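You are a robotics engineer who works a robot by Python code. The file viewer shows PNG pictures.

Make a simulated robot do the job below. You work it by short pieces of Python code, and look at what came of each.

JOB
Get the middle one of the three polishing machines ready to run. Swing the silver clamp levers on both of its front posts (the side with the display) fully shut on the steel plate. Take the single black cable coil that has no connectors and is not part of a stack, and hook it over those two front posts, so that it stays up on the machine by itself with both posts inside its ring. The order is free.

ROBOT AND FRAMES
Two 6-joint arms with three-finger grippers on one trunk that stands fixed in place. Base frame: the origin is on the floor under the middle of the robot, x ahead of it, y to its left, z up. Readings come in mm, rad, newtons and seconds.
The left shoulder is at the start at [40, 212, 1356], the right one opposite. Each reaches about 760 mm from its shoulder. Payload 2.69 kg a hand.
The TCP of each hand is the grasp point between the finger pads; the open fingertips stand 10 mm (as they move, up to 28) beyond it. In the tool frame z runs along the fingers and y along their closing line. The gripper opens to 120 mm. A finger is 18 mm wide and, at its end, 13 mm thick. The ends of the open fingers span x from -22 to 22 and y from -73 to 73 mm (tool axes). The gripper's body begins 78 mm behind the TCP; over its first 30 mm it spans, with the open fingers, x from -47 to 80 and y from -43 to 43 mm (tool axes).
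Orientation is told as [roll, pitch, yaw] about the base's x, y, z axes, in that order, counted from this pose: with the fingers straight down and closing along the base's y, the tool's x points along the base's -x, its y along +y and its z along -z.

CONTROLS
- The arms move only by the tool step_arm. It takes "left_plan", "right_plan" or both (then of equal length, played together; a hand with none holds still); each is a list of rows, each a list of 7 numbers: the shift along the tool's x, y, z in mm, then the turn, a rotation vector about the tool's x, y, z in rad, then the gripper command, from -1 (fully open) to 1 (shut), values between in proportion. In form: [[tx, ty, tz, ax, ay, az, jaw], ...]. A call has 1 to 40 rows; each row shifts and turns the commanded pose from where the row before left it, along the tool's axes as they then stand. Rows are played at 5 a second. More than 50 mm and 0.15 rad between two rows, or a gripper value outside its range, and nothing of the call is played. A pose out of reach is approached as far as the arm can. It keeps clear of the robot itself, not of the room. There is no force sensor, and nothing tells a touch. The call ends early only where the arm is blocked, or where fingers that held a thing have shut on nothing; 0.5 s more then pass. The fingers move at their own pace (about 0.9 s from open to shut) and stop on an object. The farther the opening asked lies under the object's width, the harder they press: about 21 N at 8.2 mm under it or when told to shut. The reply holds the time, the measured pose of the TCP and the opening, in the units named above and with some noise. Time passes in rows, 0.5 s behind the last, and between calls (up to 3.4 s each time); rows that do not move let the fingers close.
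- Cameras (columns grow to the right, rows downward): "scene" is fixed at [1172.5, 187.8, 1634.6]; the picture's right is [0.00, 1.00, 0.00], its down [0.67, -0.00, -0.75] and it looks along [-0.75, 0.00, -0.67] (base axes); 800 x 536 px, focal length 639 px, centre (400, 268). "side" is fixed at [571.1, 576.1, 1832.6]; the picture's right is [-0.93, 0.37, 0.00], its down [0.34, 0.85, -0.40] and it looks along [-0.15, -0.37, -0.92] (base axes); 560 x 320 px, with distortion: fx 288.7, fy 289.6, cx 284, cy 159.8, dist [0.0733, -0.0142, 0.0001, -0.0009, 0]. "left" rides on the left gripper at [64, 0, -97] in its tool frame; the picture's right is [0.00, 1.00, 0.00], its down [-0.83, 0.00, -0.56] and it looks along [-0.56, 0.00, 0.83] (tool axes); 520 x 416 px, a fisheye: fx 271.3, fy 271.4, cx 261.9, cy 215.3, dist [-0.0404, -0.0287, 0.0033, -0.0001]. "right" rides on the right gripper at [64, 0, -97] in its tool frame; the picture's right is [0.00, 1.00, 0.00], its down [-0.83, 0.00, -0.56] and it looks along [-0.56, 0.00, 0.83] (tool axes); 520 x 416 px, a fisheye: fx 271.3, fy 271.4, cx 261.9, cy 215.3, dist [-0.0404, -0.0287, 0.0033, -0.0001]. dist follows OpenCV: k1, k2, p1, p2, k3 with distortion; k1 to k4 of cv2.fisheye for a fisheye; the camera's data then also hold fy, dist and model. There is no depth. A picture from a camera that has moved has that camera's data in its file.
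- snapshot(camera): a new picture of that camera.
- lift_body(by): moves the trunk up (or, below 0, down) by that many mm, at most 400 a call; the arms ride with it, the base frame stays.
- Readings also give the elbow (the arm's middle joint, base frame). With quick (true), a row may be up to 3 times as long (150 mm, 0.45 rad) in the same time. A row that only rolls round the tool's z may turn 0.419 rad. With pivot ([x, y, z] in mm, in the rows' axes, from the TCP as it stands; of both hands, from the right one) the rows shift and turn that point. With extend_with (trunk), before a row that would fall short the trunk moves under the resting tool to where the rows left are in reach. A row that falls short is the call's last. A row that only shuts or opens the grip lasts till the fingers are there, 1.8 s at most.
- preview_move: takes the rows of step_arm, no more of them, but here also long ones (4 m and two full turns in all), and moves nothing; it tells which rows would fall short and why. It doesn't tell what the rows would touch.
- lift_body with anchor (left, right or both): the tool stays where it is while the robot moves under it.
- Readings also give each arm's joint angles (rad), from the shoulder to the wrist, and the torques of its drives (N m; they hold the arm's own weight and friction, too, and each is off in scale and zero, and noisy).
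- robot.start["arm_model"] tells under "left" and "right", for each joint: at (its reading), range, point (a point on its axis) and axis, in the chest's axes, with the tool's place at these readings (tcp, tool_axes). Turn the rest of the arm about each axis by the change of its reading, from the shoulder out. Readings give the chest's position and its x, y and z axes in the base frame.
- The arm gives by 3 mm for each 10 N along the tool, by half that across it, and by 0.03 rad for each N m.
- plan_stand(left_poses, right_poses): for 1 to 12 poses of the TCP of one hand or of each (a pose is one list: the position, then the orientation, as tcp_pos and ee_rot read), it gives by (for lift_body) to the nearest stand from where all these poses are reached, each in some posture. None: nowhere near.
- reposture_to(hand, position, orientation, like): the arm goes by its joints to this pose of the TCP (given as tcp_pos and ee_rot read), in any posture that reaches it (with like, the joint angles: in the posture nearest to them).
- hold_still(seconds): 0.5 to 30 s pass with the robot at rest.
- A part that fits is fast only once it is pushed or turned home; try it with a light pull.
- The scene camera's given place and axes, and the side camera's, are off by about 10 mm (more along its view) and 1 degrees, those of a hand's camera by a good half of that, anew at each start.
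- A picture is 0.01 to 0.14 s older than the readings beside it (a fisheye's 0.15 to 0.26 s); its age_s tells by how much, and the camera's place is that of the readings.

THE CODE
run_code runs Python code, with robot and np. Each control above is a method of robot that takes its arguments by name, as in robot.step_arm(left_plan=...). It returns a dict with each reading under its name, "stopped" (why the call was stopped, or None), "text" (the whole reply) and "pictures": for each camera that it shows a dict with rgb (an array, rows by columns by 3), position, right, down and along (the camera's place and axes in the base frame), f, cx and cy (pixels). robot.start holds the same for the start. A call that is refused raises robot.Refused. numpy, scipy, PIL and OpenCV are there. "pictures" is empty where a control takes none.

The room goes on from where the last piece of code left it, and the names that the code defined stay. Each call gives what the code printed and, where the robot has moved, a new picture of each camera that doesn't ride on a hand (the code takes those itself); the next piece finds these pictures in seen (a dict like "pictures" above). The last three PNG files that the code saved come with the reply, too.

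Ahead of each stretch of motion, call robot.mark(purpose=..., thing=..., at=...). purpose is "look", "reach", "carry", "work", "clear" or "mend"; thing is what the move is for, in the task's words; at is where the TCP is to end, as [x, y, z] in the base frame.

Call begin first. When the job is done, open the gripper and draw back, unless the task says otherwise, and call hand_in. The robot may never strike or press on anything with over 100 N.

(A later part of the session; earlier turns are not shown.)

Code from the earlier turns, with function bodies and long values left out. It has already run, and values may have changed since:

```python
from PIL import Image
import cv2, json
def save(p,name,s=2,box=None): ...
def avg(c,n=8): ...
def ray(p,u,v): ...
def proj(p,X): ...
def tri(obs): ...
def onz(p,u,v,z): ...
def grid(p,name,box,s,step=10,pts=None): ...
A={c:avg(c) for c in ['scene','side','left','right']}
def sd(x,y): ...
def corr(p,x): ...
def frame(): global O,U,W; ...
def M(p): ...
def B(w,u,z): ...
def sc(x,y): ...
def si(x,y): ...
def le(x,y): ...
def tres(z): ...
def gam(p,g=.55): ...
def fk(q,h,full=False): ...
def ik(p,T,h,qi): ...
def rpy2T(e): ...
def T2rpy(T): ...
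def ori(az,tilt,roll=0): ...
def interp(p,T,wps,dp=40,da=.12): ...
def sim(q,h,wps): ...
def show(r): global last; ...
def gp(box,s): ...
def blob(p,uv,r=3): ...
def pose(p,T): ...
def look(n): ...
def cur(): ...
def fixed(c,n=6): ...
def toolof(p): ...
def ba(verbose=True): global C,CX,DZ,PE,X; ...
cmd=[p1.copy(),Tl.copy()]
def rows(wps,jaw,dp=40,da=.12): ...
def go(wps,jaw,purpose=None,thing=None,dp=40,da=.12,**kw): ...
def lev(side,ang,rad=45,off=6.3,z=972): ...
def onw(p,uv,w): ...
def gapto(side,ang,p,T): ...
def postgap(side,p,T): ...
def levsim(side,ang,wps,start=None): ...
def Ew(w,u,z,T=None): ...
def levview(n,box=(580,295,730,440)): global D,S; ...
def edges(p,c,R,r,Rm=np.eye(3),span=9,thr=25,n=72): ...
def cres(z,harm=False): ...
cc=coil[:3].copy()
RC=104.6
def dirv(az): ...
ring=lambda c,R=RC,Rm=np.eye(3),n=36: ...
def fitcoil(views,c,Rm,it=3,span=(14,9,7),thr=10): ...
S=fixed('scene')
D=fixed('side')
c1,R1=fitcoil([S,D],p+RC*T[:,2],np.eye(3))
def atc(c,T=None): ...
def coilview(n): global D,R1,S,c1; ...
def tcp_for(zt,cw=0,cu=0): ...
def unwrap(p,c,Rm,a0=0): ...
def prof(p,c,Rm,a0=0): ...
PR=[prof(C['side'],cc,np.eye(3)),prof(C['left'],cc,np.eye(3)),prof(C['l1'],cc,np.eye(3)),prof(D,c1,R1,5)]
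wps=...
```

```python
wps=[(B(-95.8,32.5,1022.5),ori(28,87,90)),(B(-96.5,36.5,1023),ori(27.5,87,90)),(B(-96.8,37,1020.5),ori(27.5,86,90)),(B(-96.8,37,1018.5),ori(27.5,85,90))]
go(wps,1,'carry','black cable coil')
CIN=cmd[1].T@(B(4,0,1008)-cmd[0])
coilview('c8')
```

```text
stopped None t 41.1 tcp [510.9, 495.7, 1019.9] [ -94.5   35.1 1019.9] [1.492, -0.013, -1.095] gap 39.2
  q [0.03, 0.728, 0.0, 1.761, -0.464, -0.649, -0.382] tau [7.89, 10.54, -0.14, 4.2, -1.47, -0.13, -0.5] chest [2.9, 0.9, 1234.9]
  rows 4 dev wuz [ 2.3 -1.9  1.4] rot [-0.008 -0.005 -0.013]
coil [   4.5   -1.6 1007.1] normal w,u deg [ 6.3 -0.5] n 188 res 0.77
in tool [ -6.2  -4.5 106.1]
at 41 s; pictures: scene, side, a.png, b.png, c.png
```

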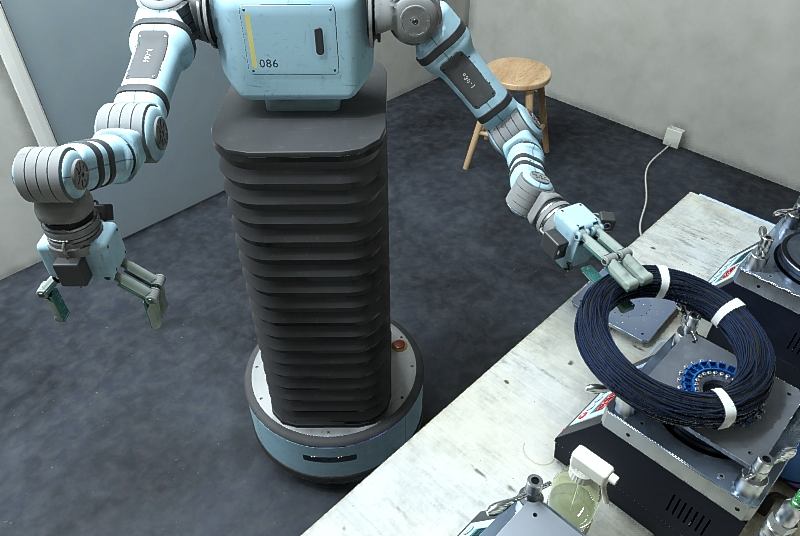

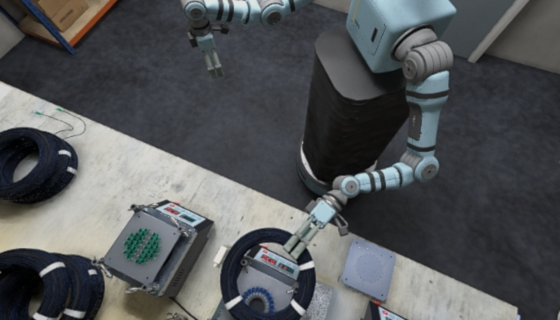

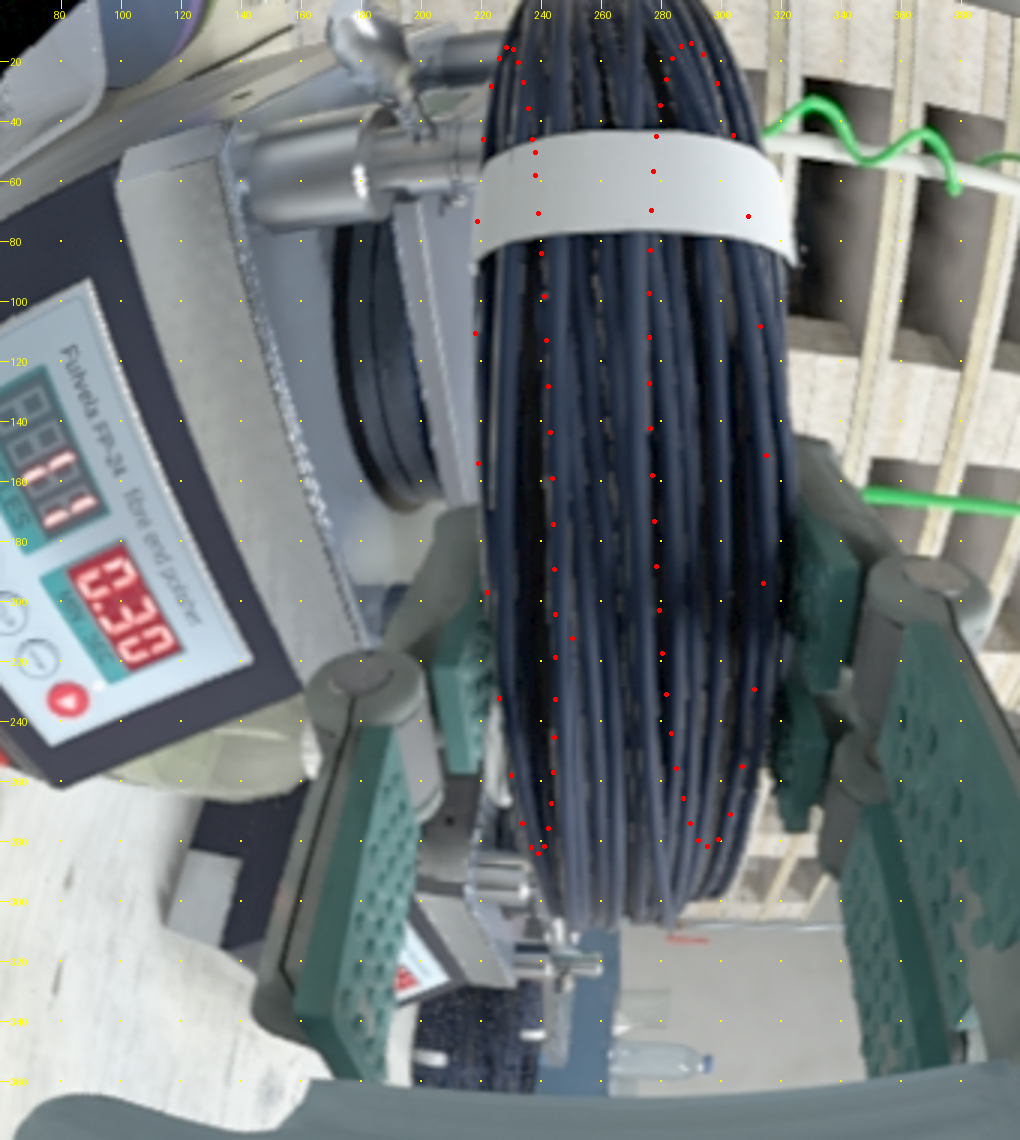

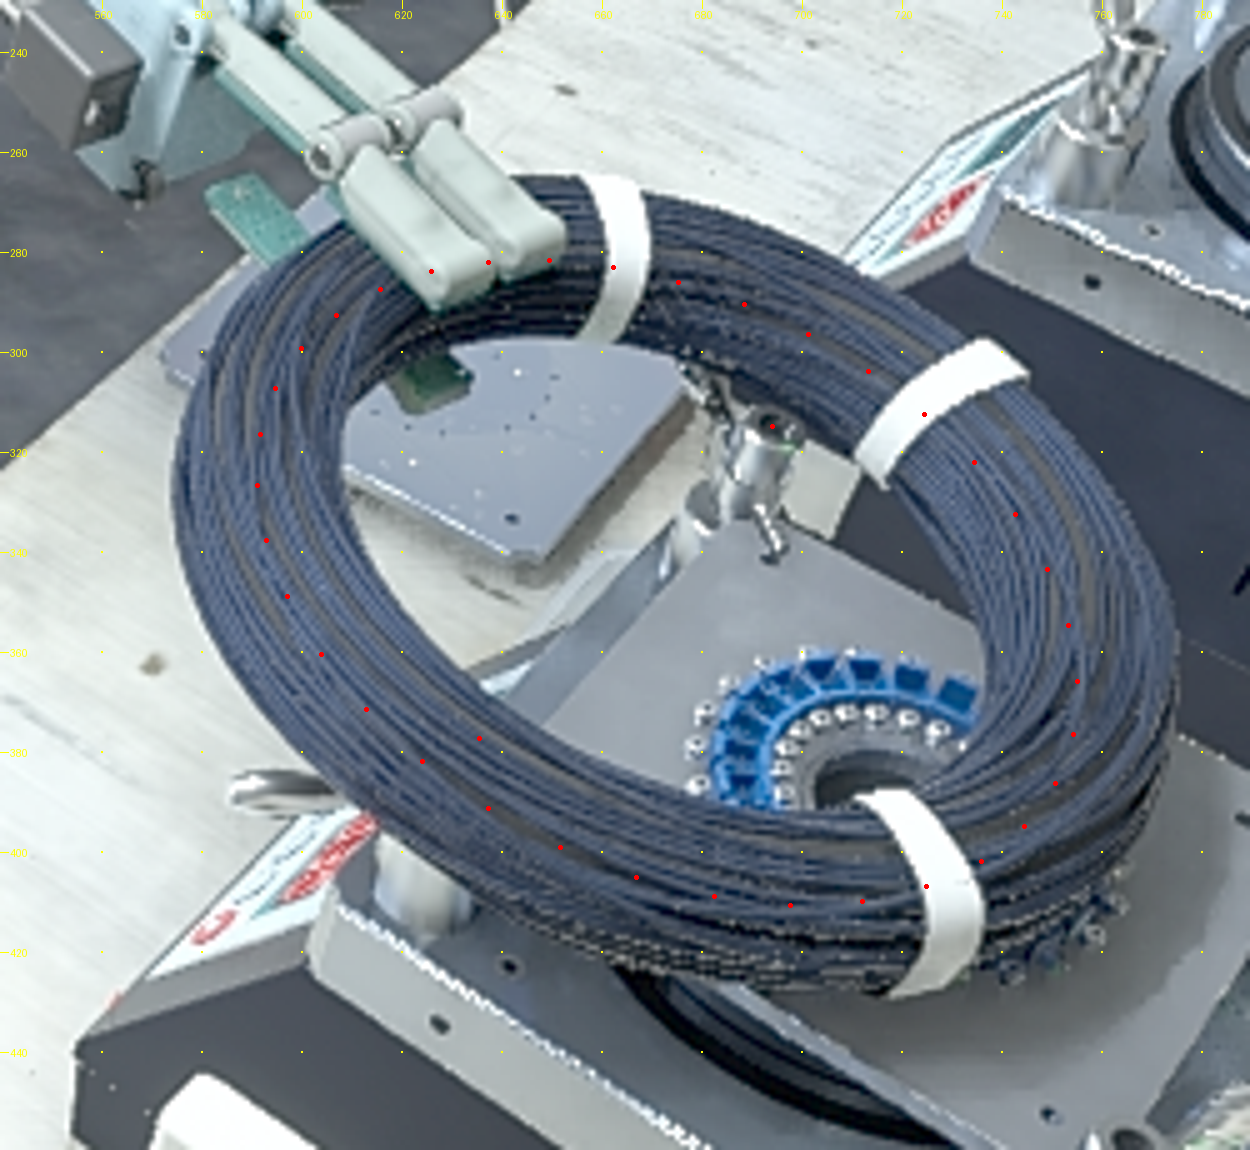

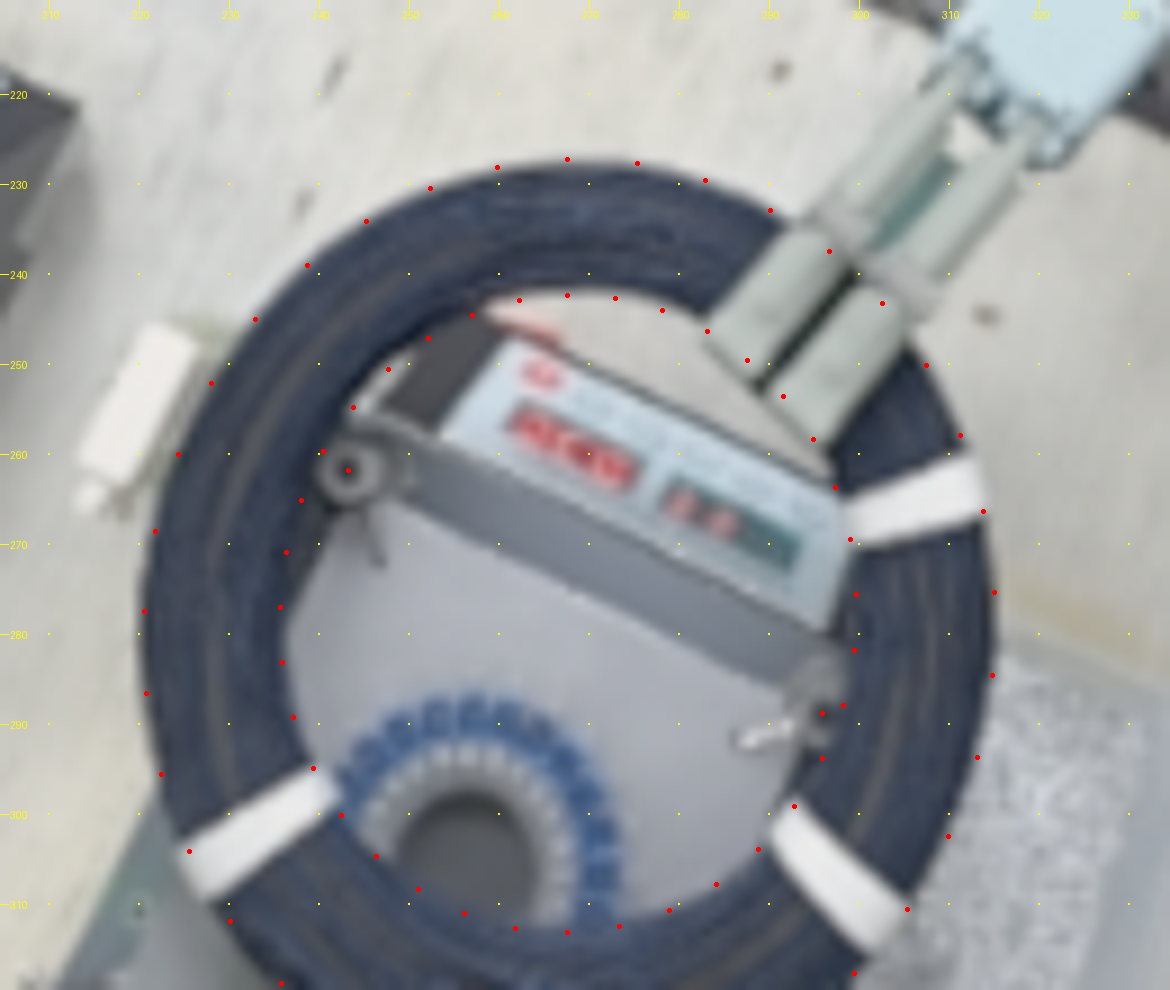

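```python
pr=B(-95.8,35.5,1019);Tr=ori(27.5,85,90)
go([(pr,Tr)]*4,[.38,.25,0,-.35],'clear','black cable coil')
coilview('c9')
```

```text
stopped None t 42.4 tcp [508.9, 496.3, 1020.8] [ -95.5   36.9 1020.8] [1.482, 0.004, -1.089] gap 81.2
  q [0.038, 0.721, 0.0, 1.761, -0.449, -0.663, -0.422] tau [8.09, 9.09, -0.33, 4.19, -0.82, 0.53, 0.08] chest [0.5, -0.3, 1234.8]
  rows 4 dev wuz [0.3 1.4 1.8] rot [0.002 0.002 0.004]
coil [   4.6   -1.6 1007.1] normal w,u deg [ 6.5 -0.5] n 194 res 0.72
in tool [ -8.6  -4.1 107.7]
at 42 s; pictures: scene, side, a.png, b.png, c.png
```

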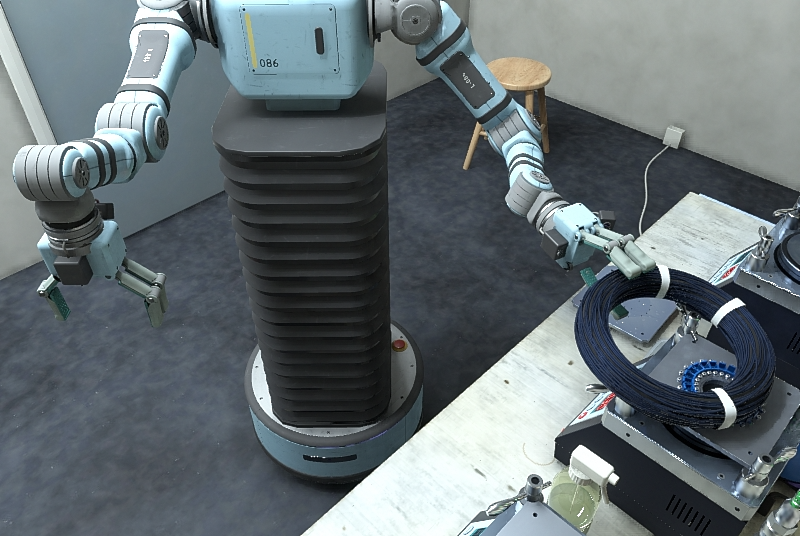

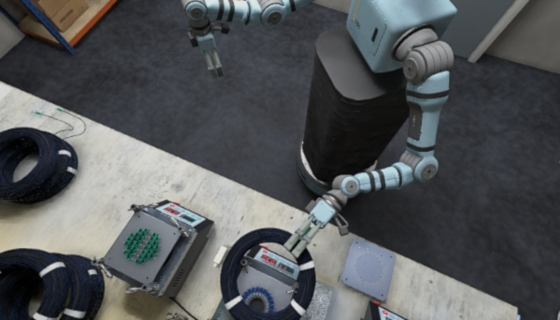

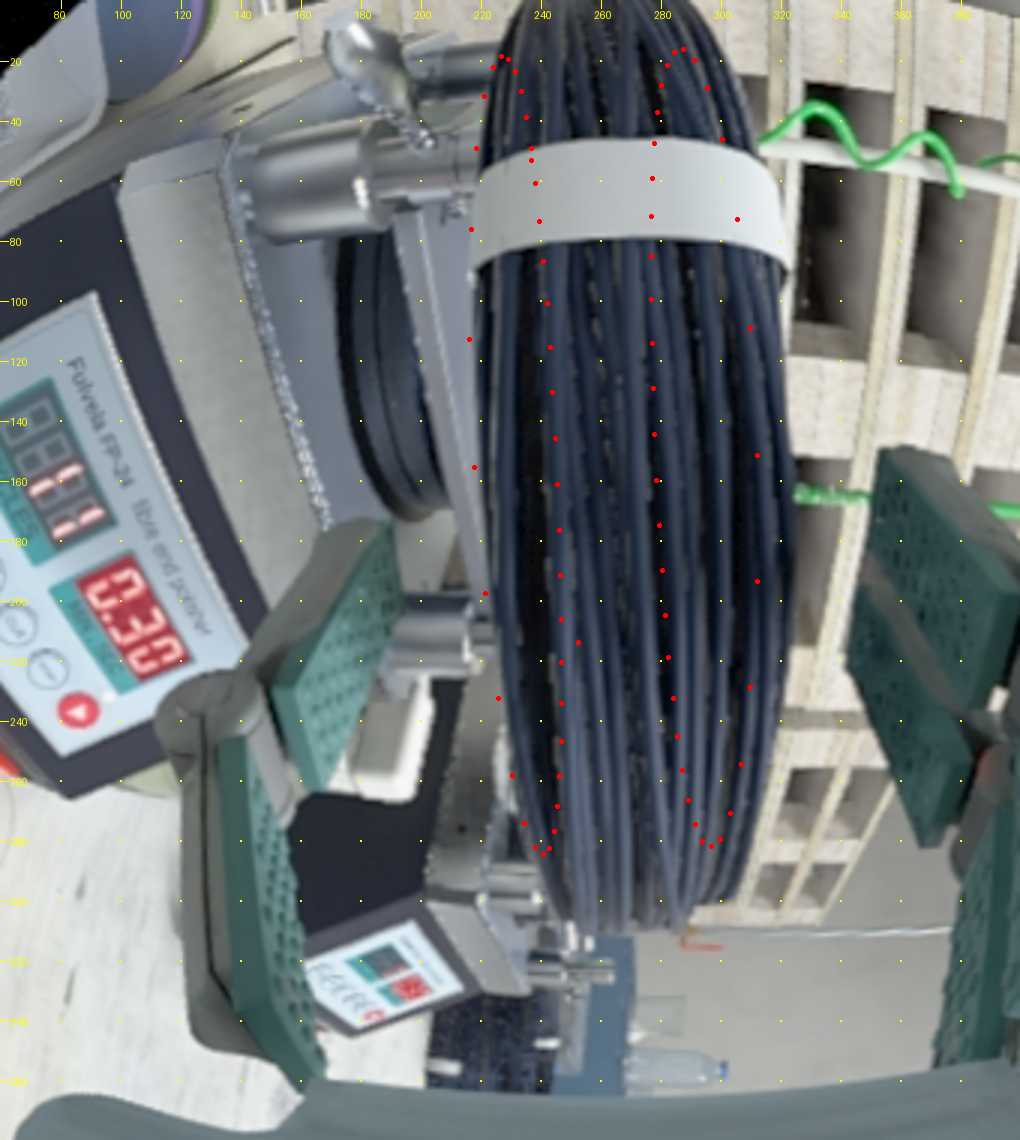

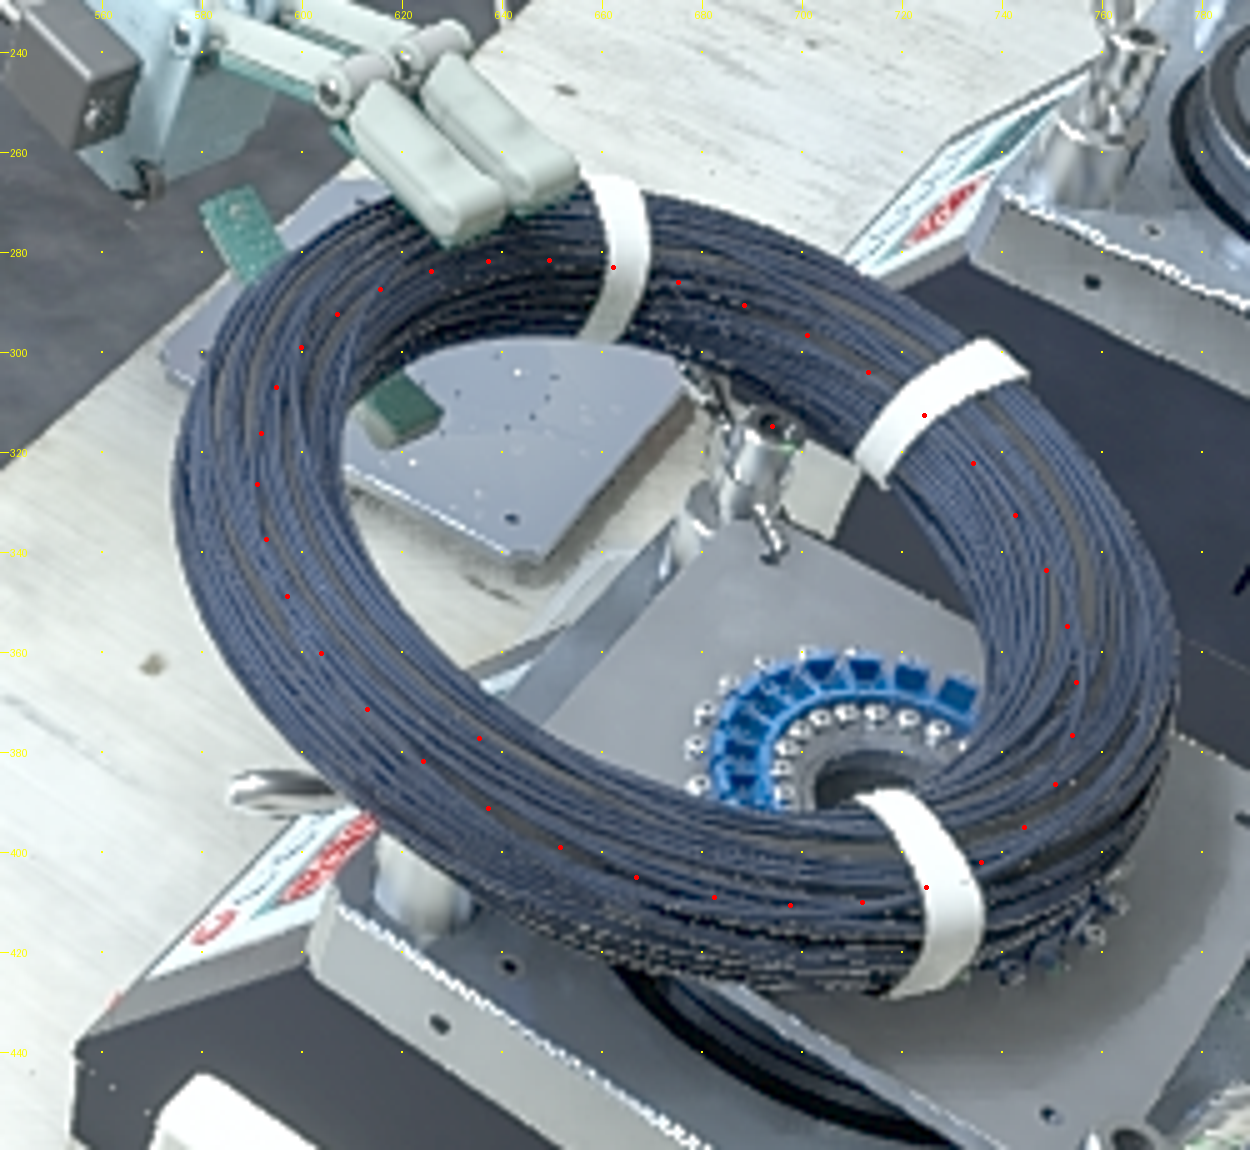

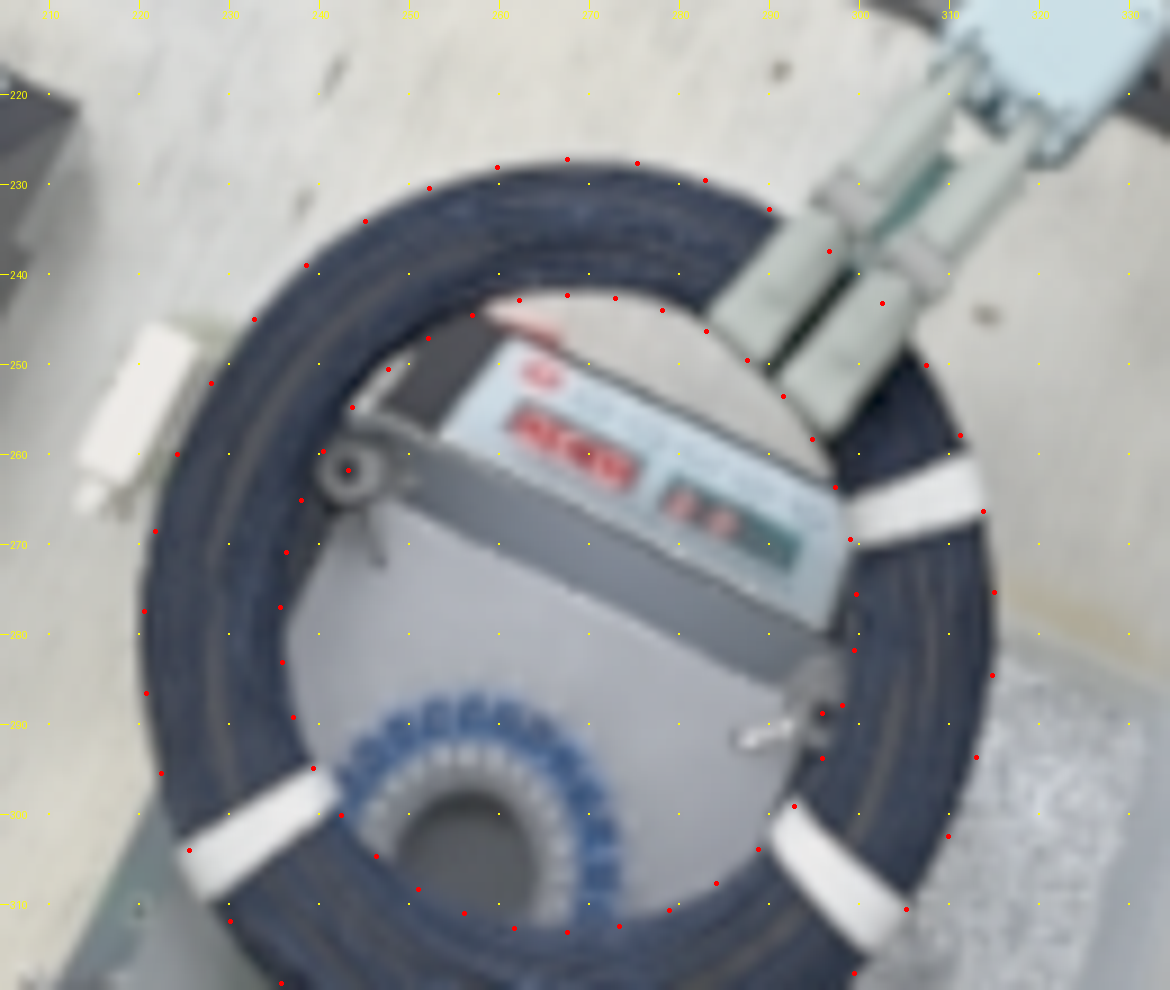

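```python
zt=Tr[:,2]
wps=[(pr-25*zt,Tr),(pr-60*zt,Tr),(pr-95*zt+[0,0,-15],Tr),(pr-120*zt+[0,0,-40],Tr)]
go(wps,[-.5,-.8,-1,-1],'clear','black cable coil')
S=fixed('scene');D=fixed('side');c1,R1=fitcoil([S,D],c1,R1)
look('c10')
q=gam(C['c10'],.6);im=Image.fromarray(q['rgb']).crop((160,0,340,250)).rotate(90,expand=True);im.resize((1500,1080),Image.BICUBIC).save('a.png')
pts=[lev(s,-135.5,r,0,z) for s in 'RL' for r,z in [(59,974),(-25,972)]]
grid(gam(S,.6),'b.png',(560,250,790,450),6,20,pts=pts)
d=np.abs(S['rgb'].astype(int)-A['scene']['rgb']).clip(0,85).astype(np.uint8)*3
d2=np.abs(D['rgb'].astype(int)-A['side']['rgb']).clip(0,85).astype(np.uint8)*3
Image.fromarray(np.vstack([d,np.pad(d2,((0,0),(0,240),(0,0)))])).save('c.png')
```

```text
stopped None t 43.7 tcp [402.3, 442.6, 989.1] [-209.4   72.5  989.1] [1.485, 0.0, -1.09] gap 119.9
  q [-0.408, 0.735, 0.0, 2.124, -0.78, -0.845, -0.099] tau [3.97, 7.98, -0.62, 4.25, -1.02, 0.13, -0.03] chest [0.2, -0.4, 1234.8]
  rows 4 dev wuz [ 1.   2.9 -0.4] rot [-0.001  0.001 -0.   ]
coil [   4.4   -1.6 1007.2] normal w,u deg [ 6.6 -0.5] n 204 res 0.62
at 44 s; pictures: scene, side, a.png, b.png, c.png
```

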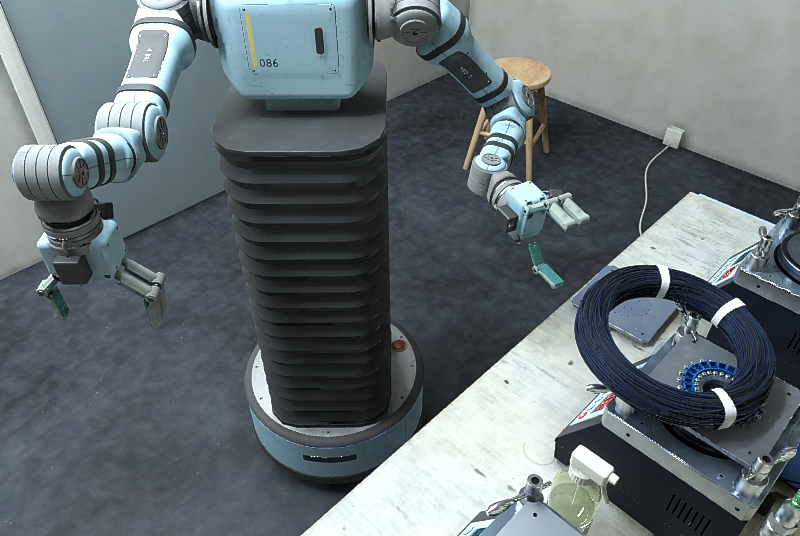

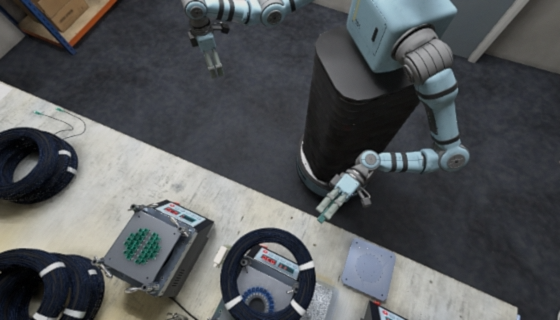

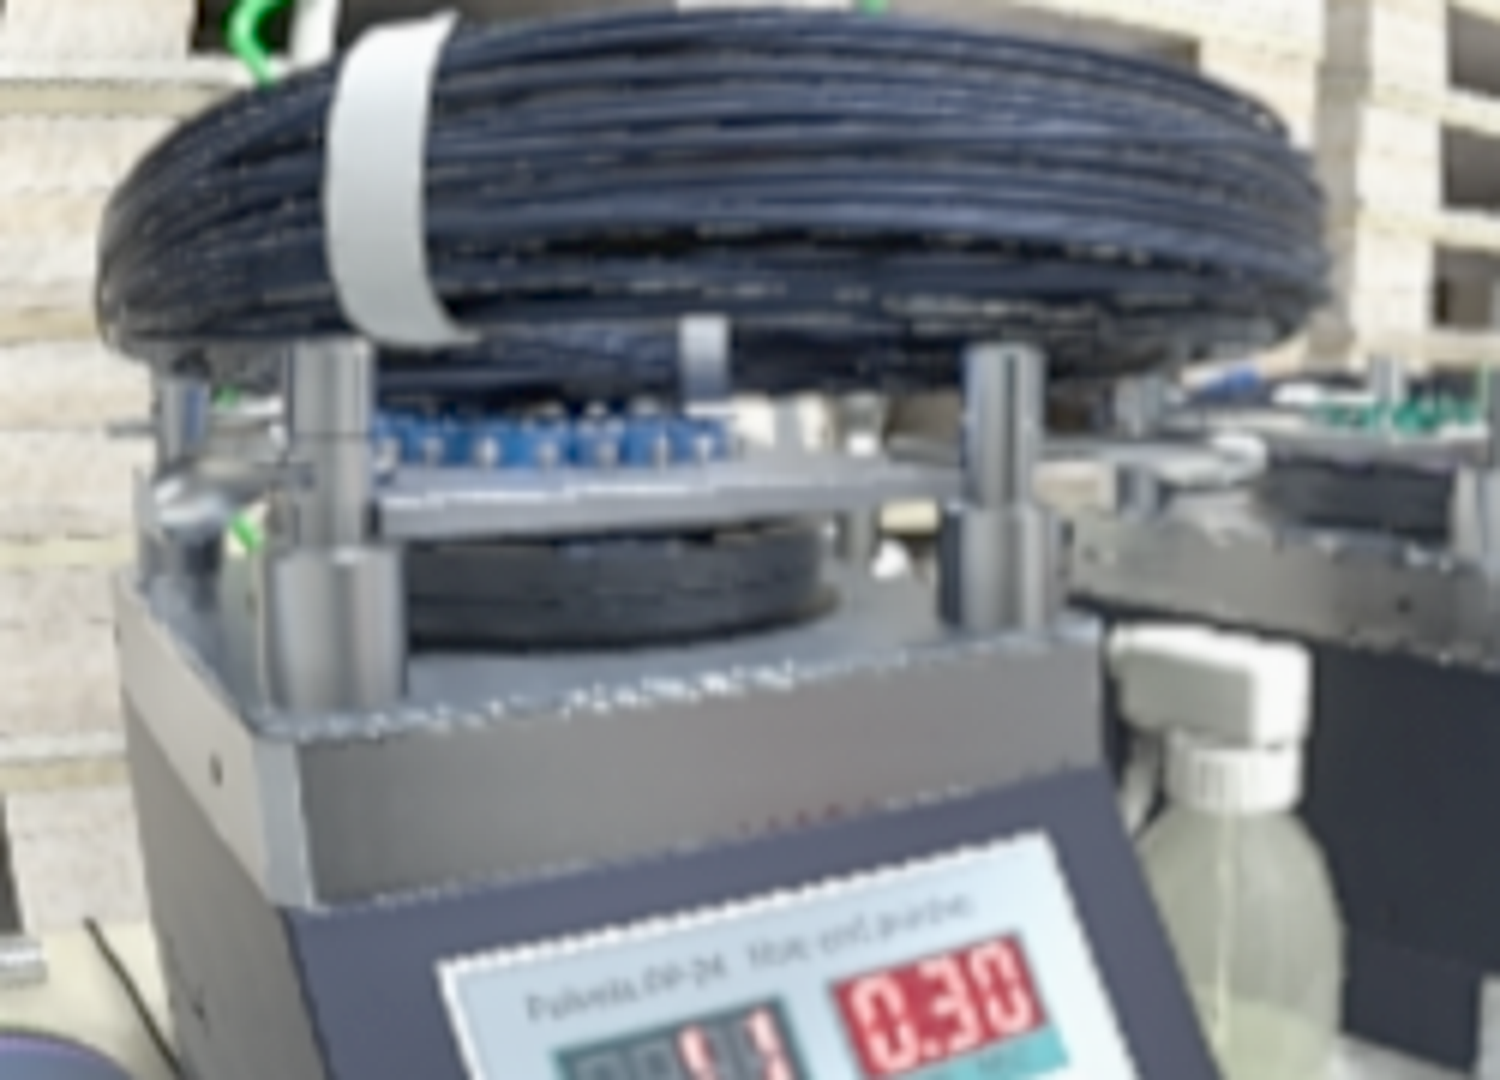

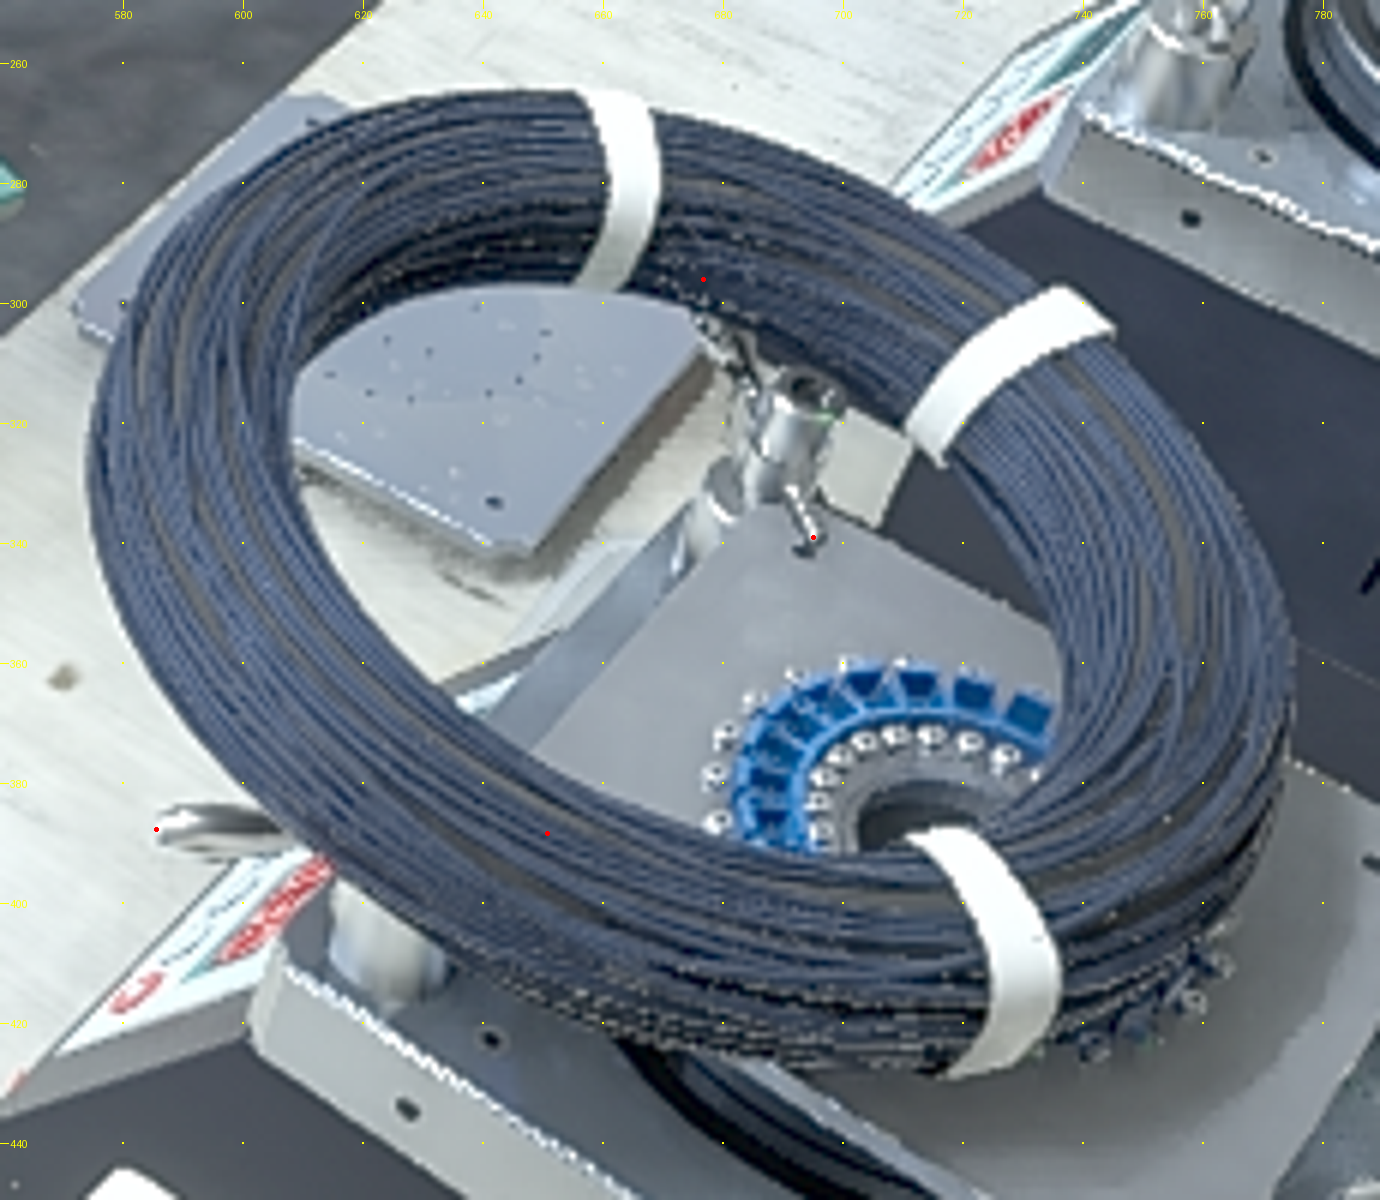

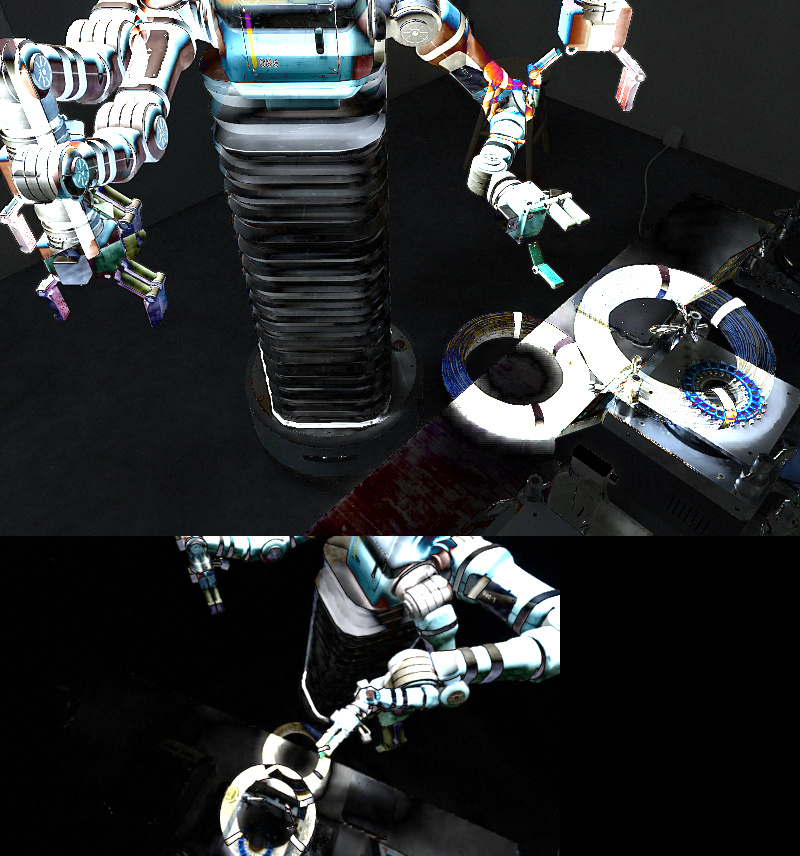

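```python
S0=S
robot.hold_still(seconds=3)
S=fixed('scene');D=fixed('side');c1,R1=fitcoil([S,D],c1,R1)
for k in ['postR','postL']:
    v=R1.T@(X[k]-c1);print(k,'radial',np.hypot(*v[:2]).round(1),'depth into hole',(v[2]+19.8).round(1))
a=S0['rgb'][255:440,565:785].mean(2);b=S['rgb'][255:440,565:785].mean(2)
print('picture change',np.percentile(abs(a-b),[50,99,99.9]))
```

```text
coil [   4.4   -1.5 1007.2] normal w,u deg [ 6.6 -0.5] n 204 res 0.59
postR radial 77.1 depth into hole 7.6
postL radial 79.9 depth into hole 5.8
picture change [0.33333333 1.33333333 2.66666667]
at 47 s; pictures: scene, side
```

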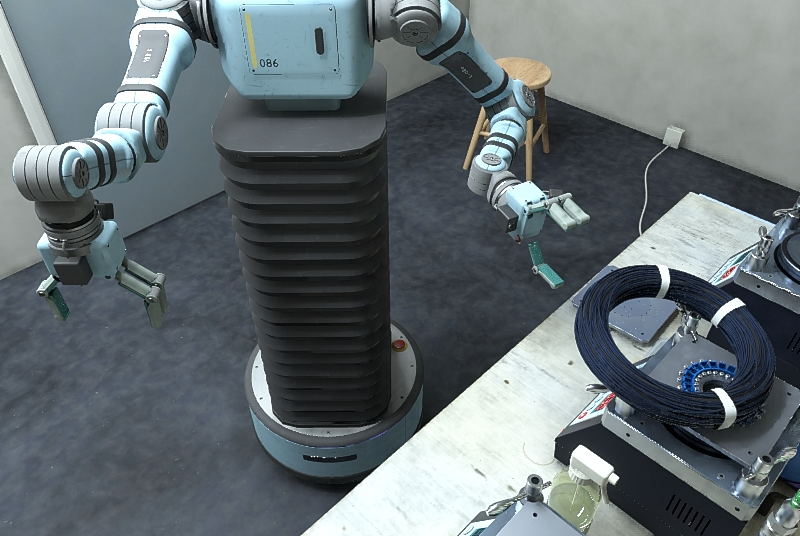

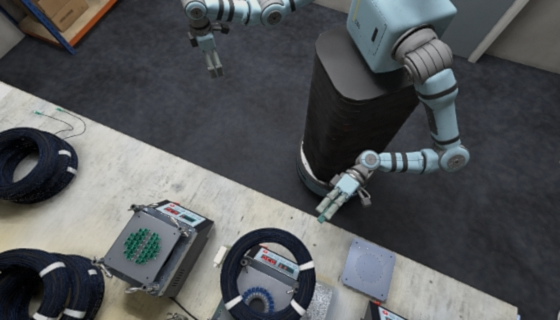

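Request:
hand_in()

```text
Handed in.
```

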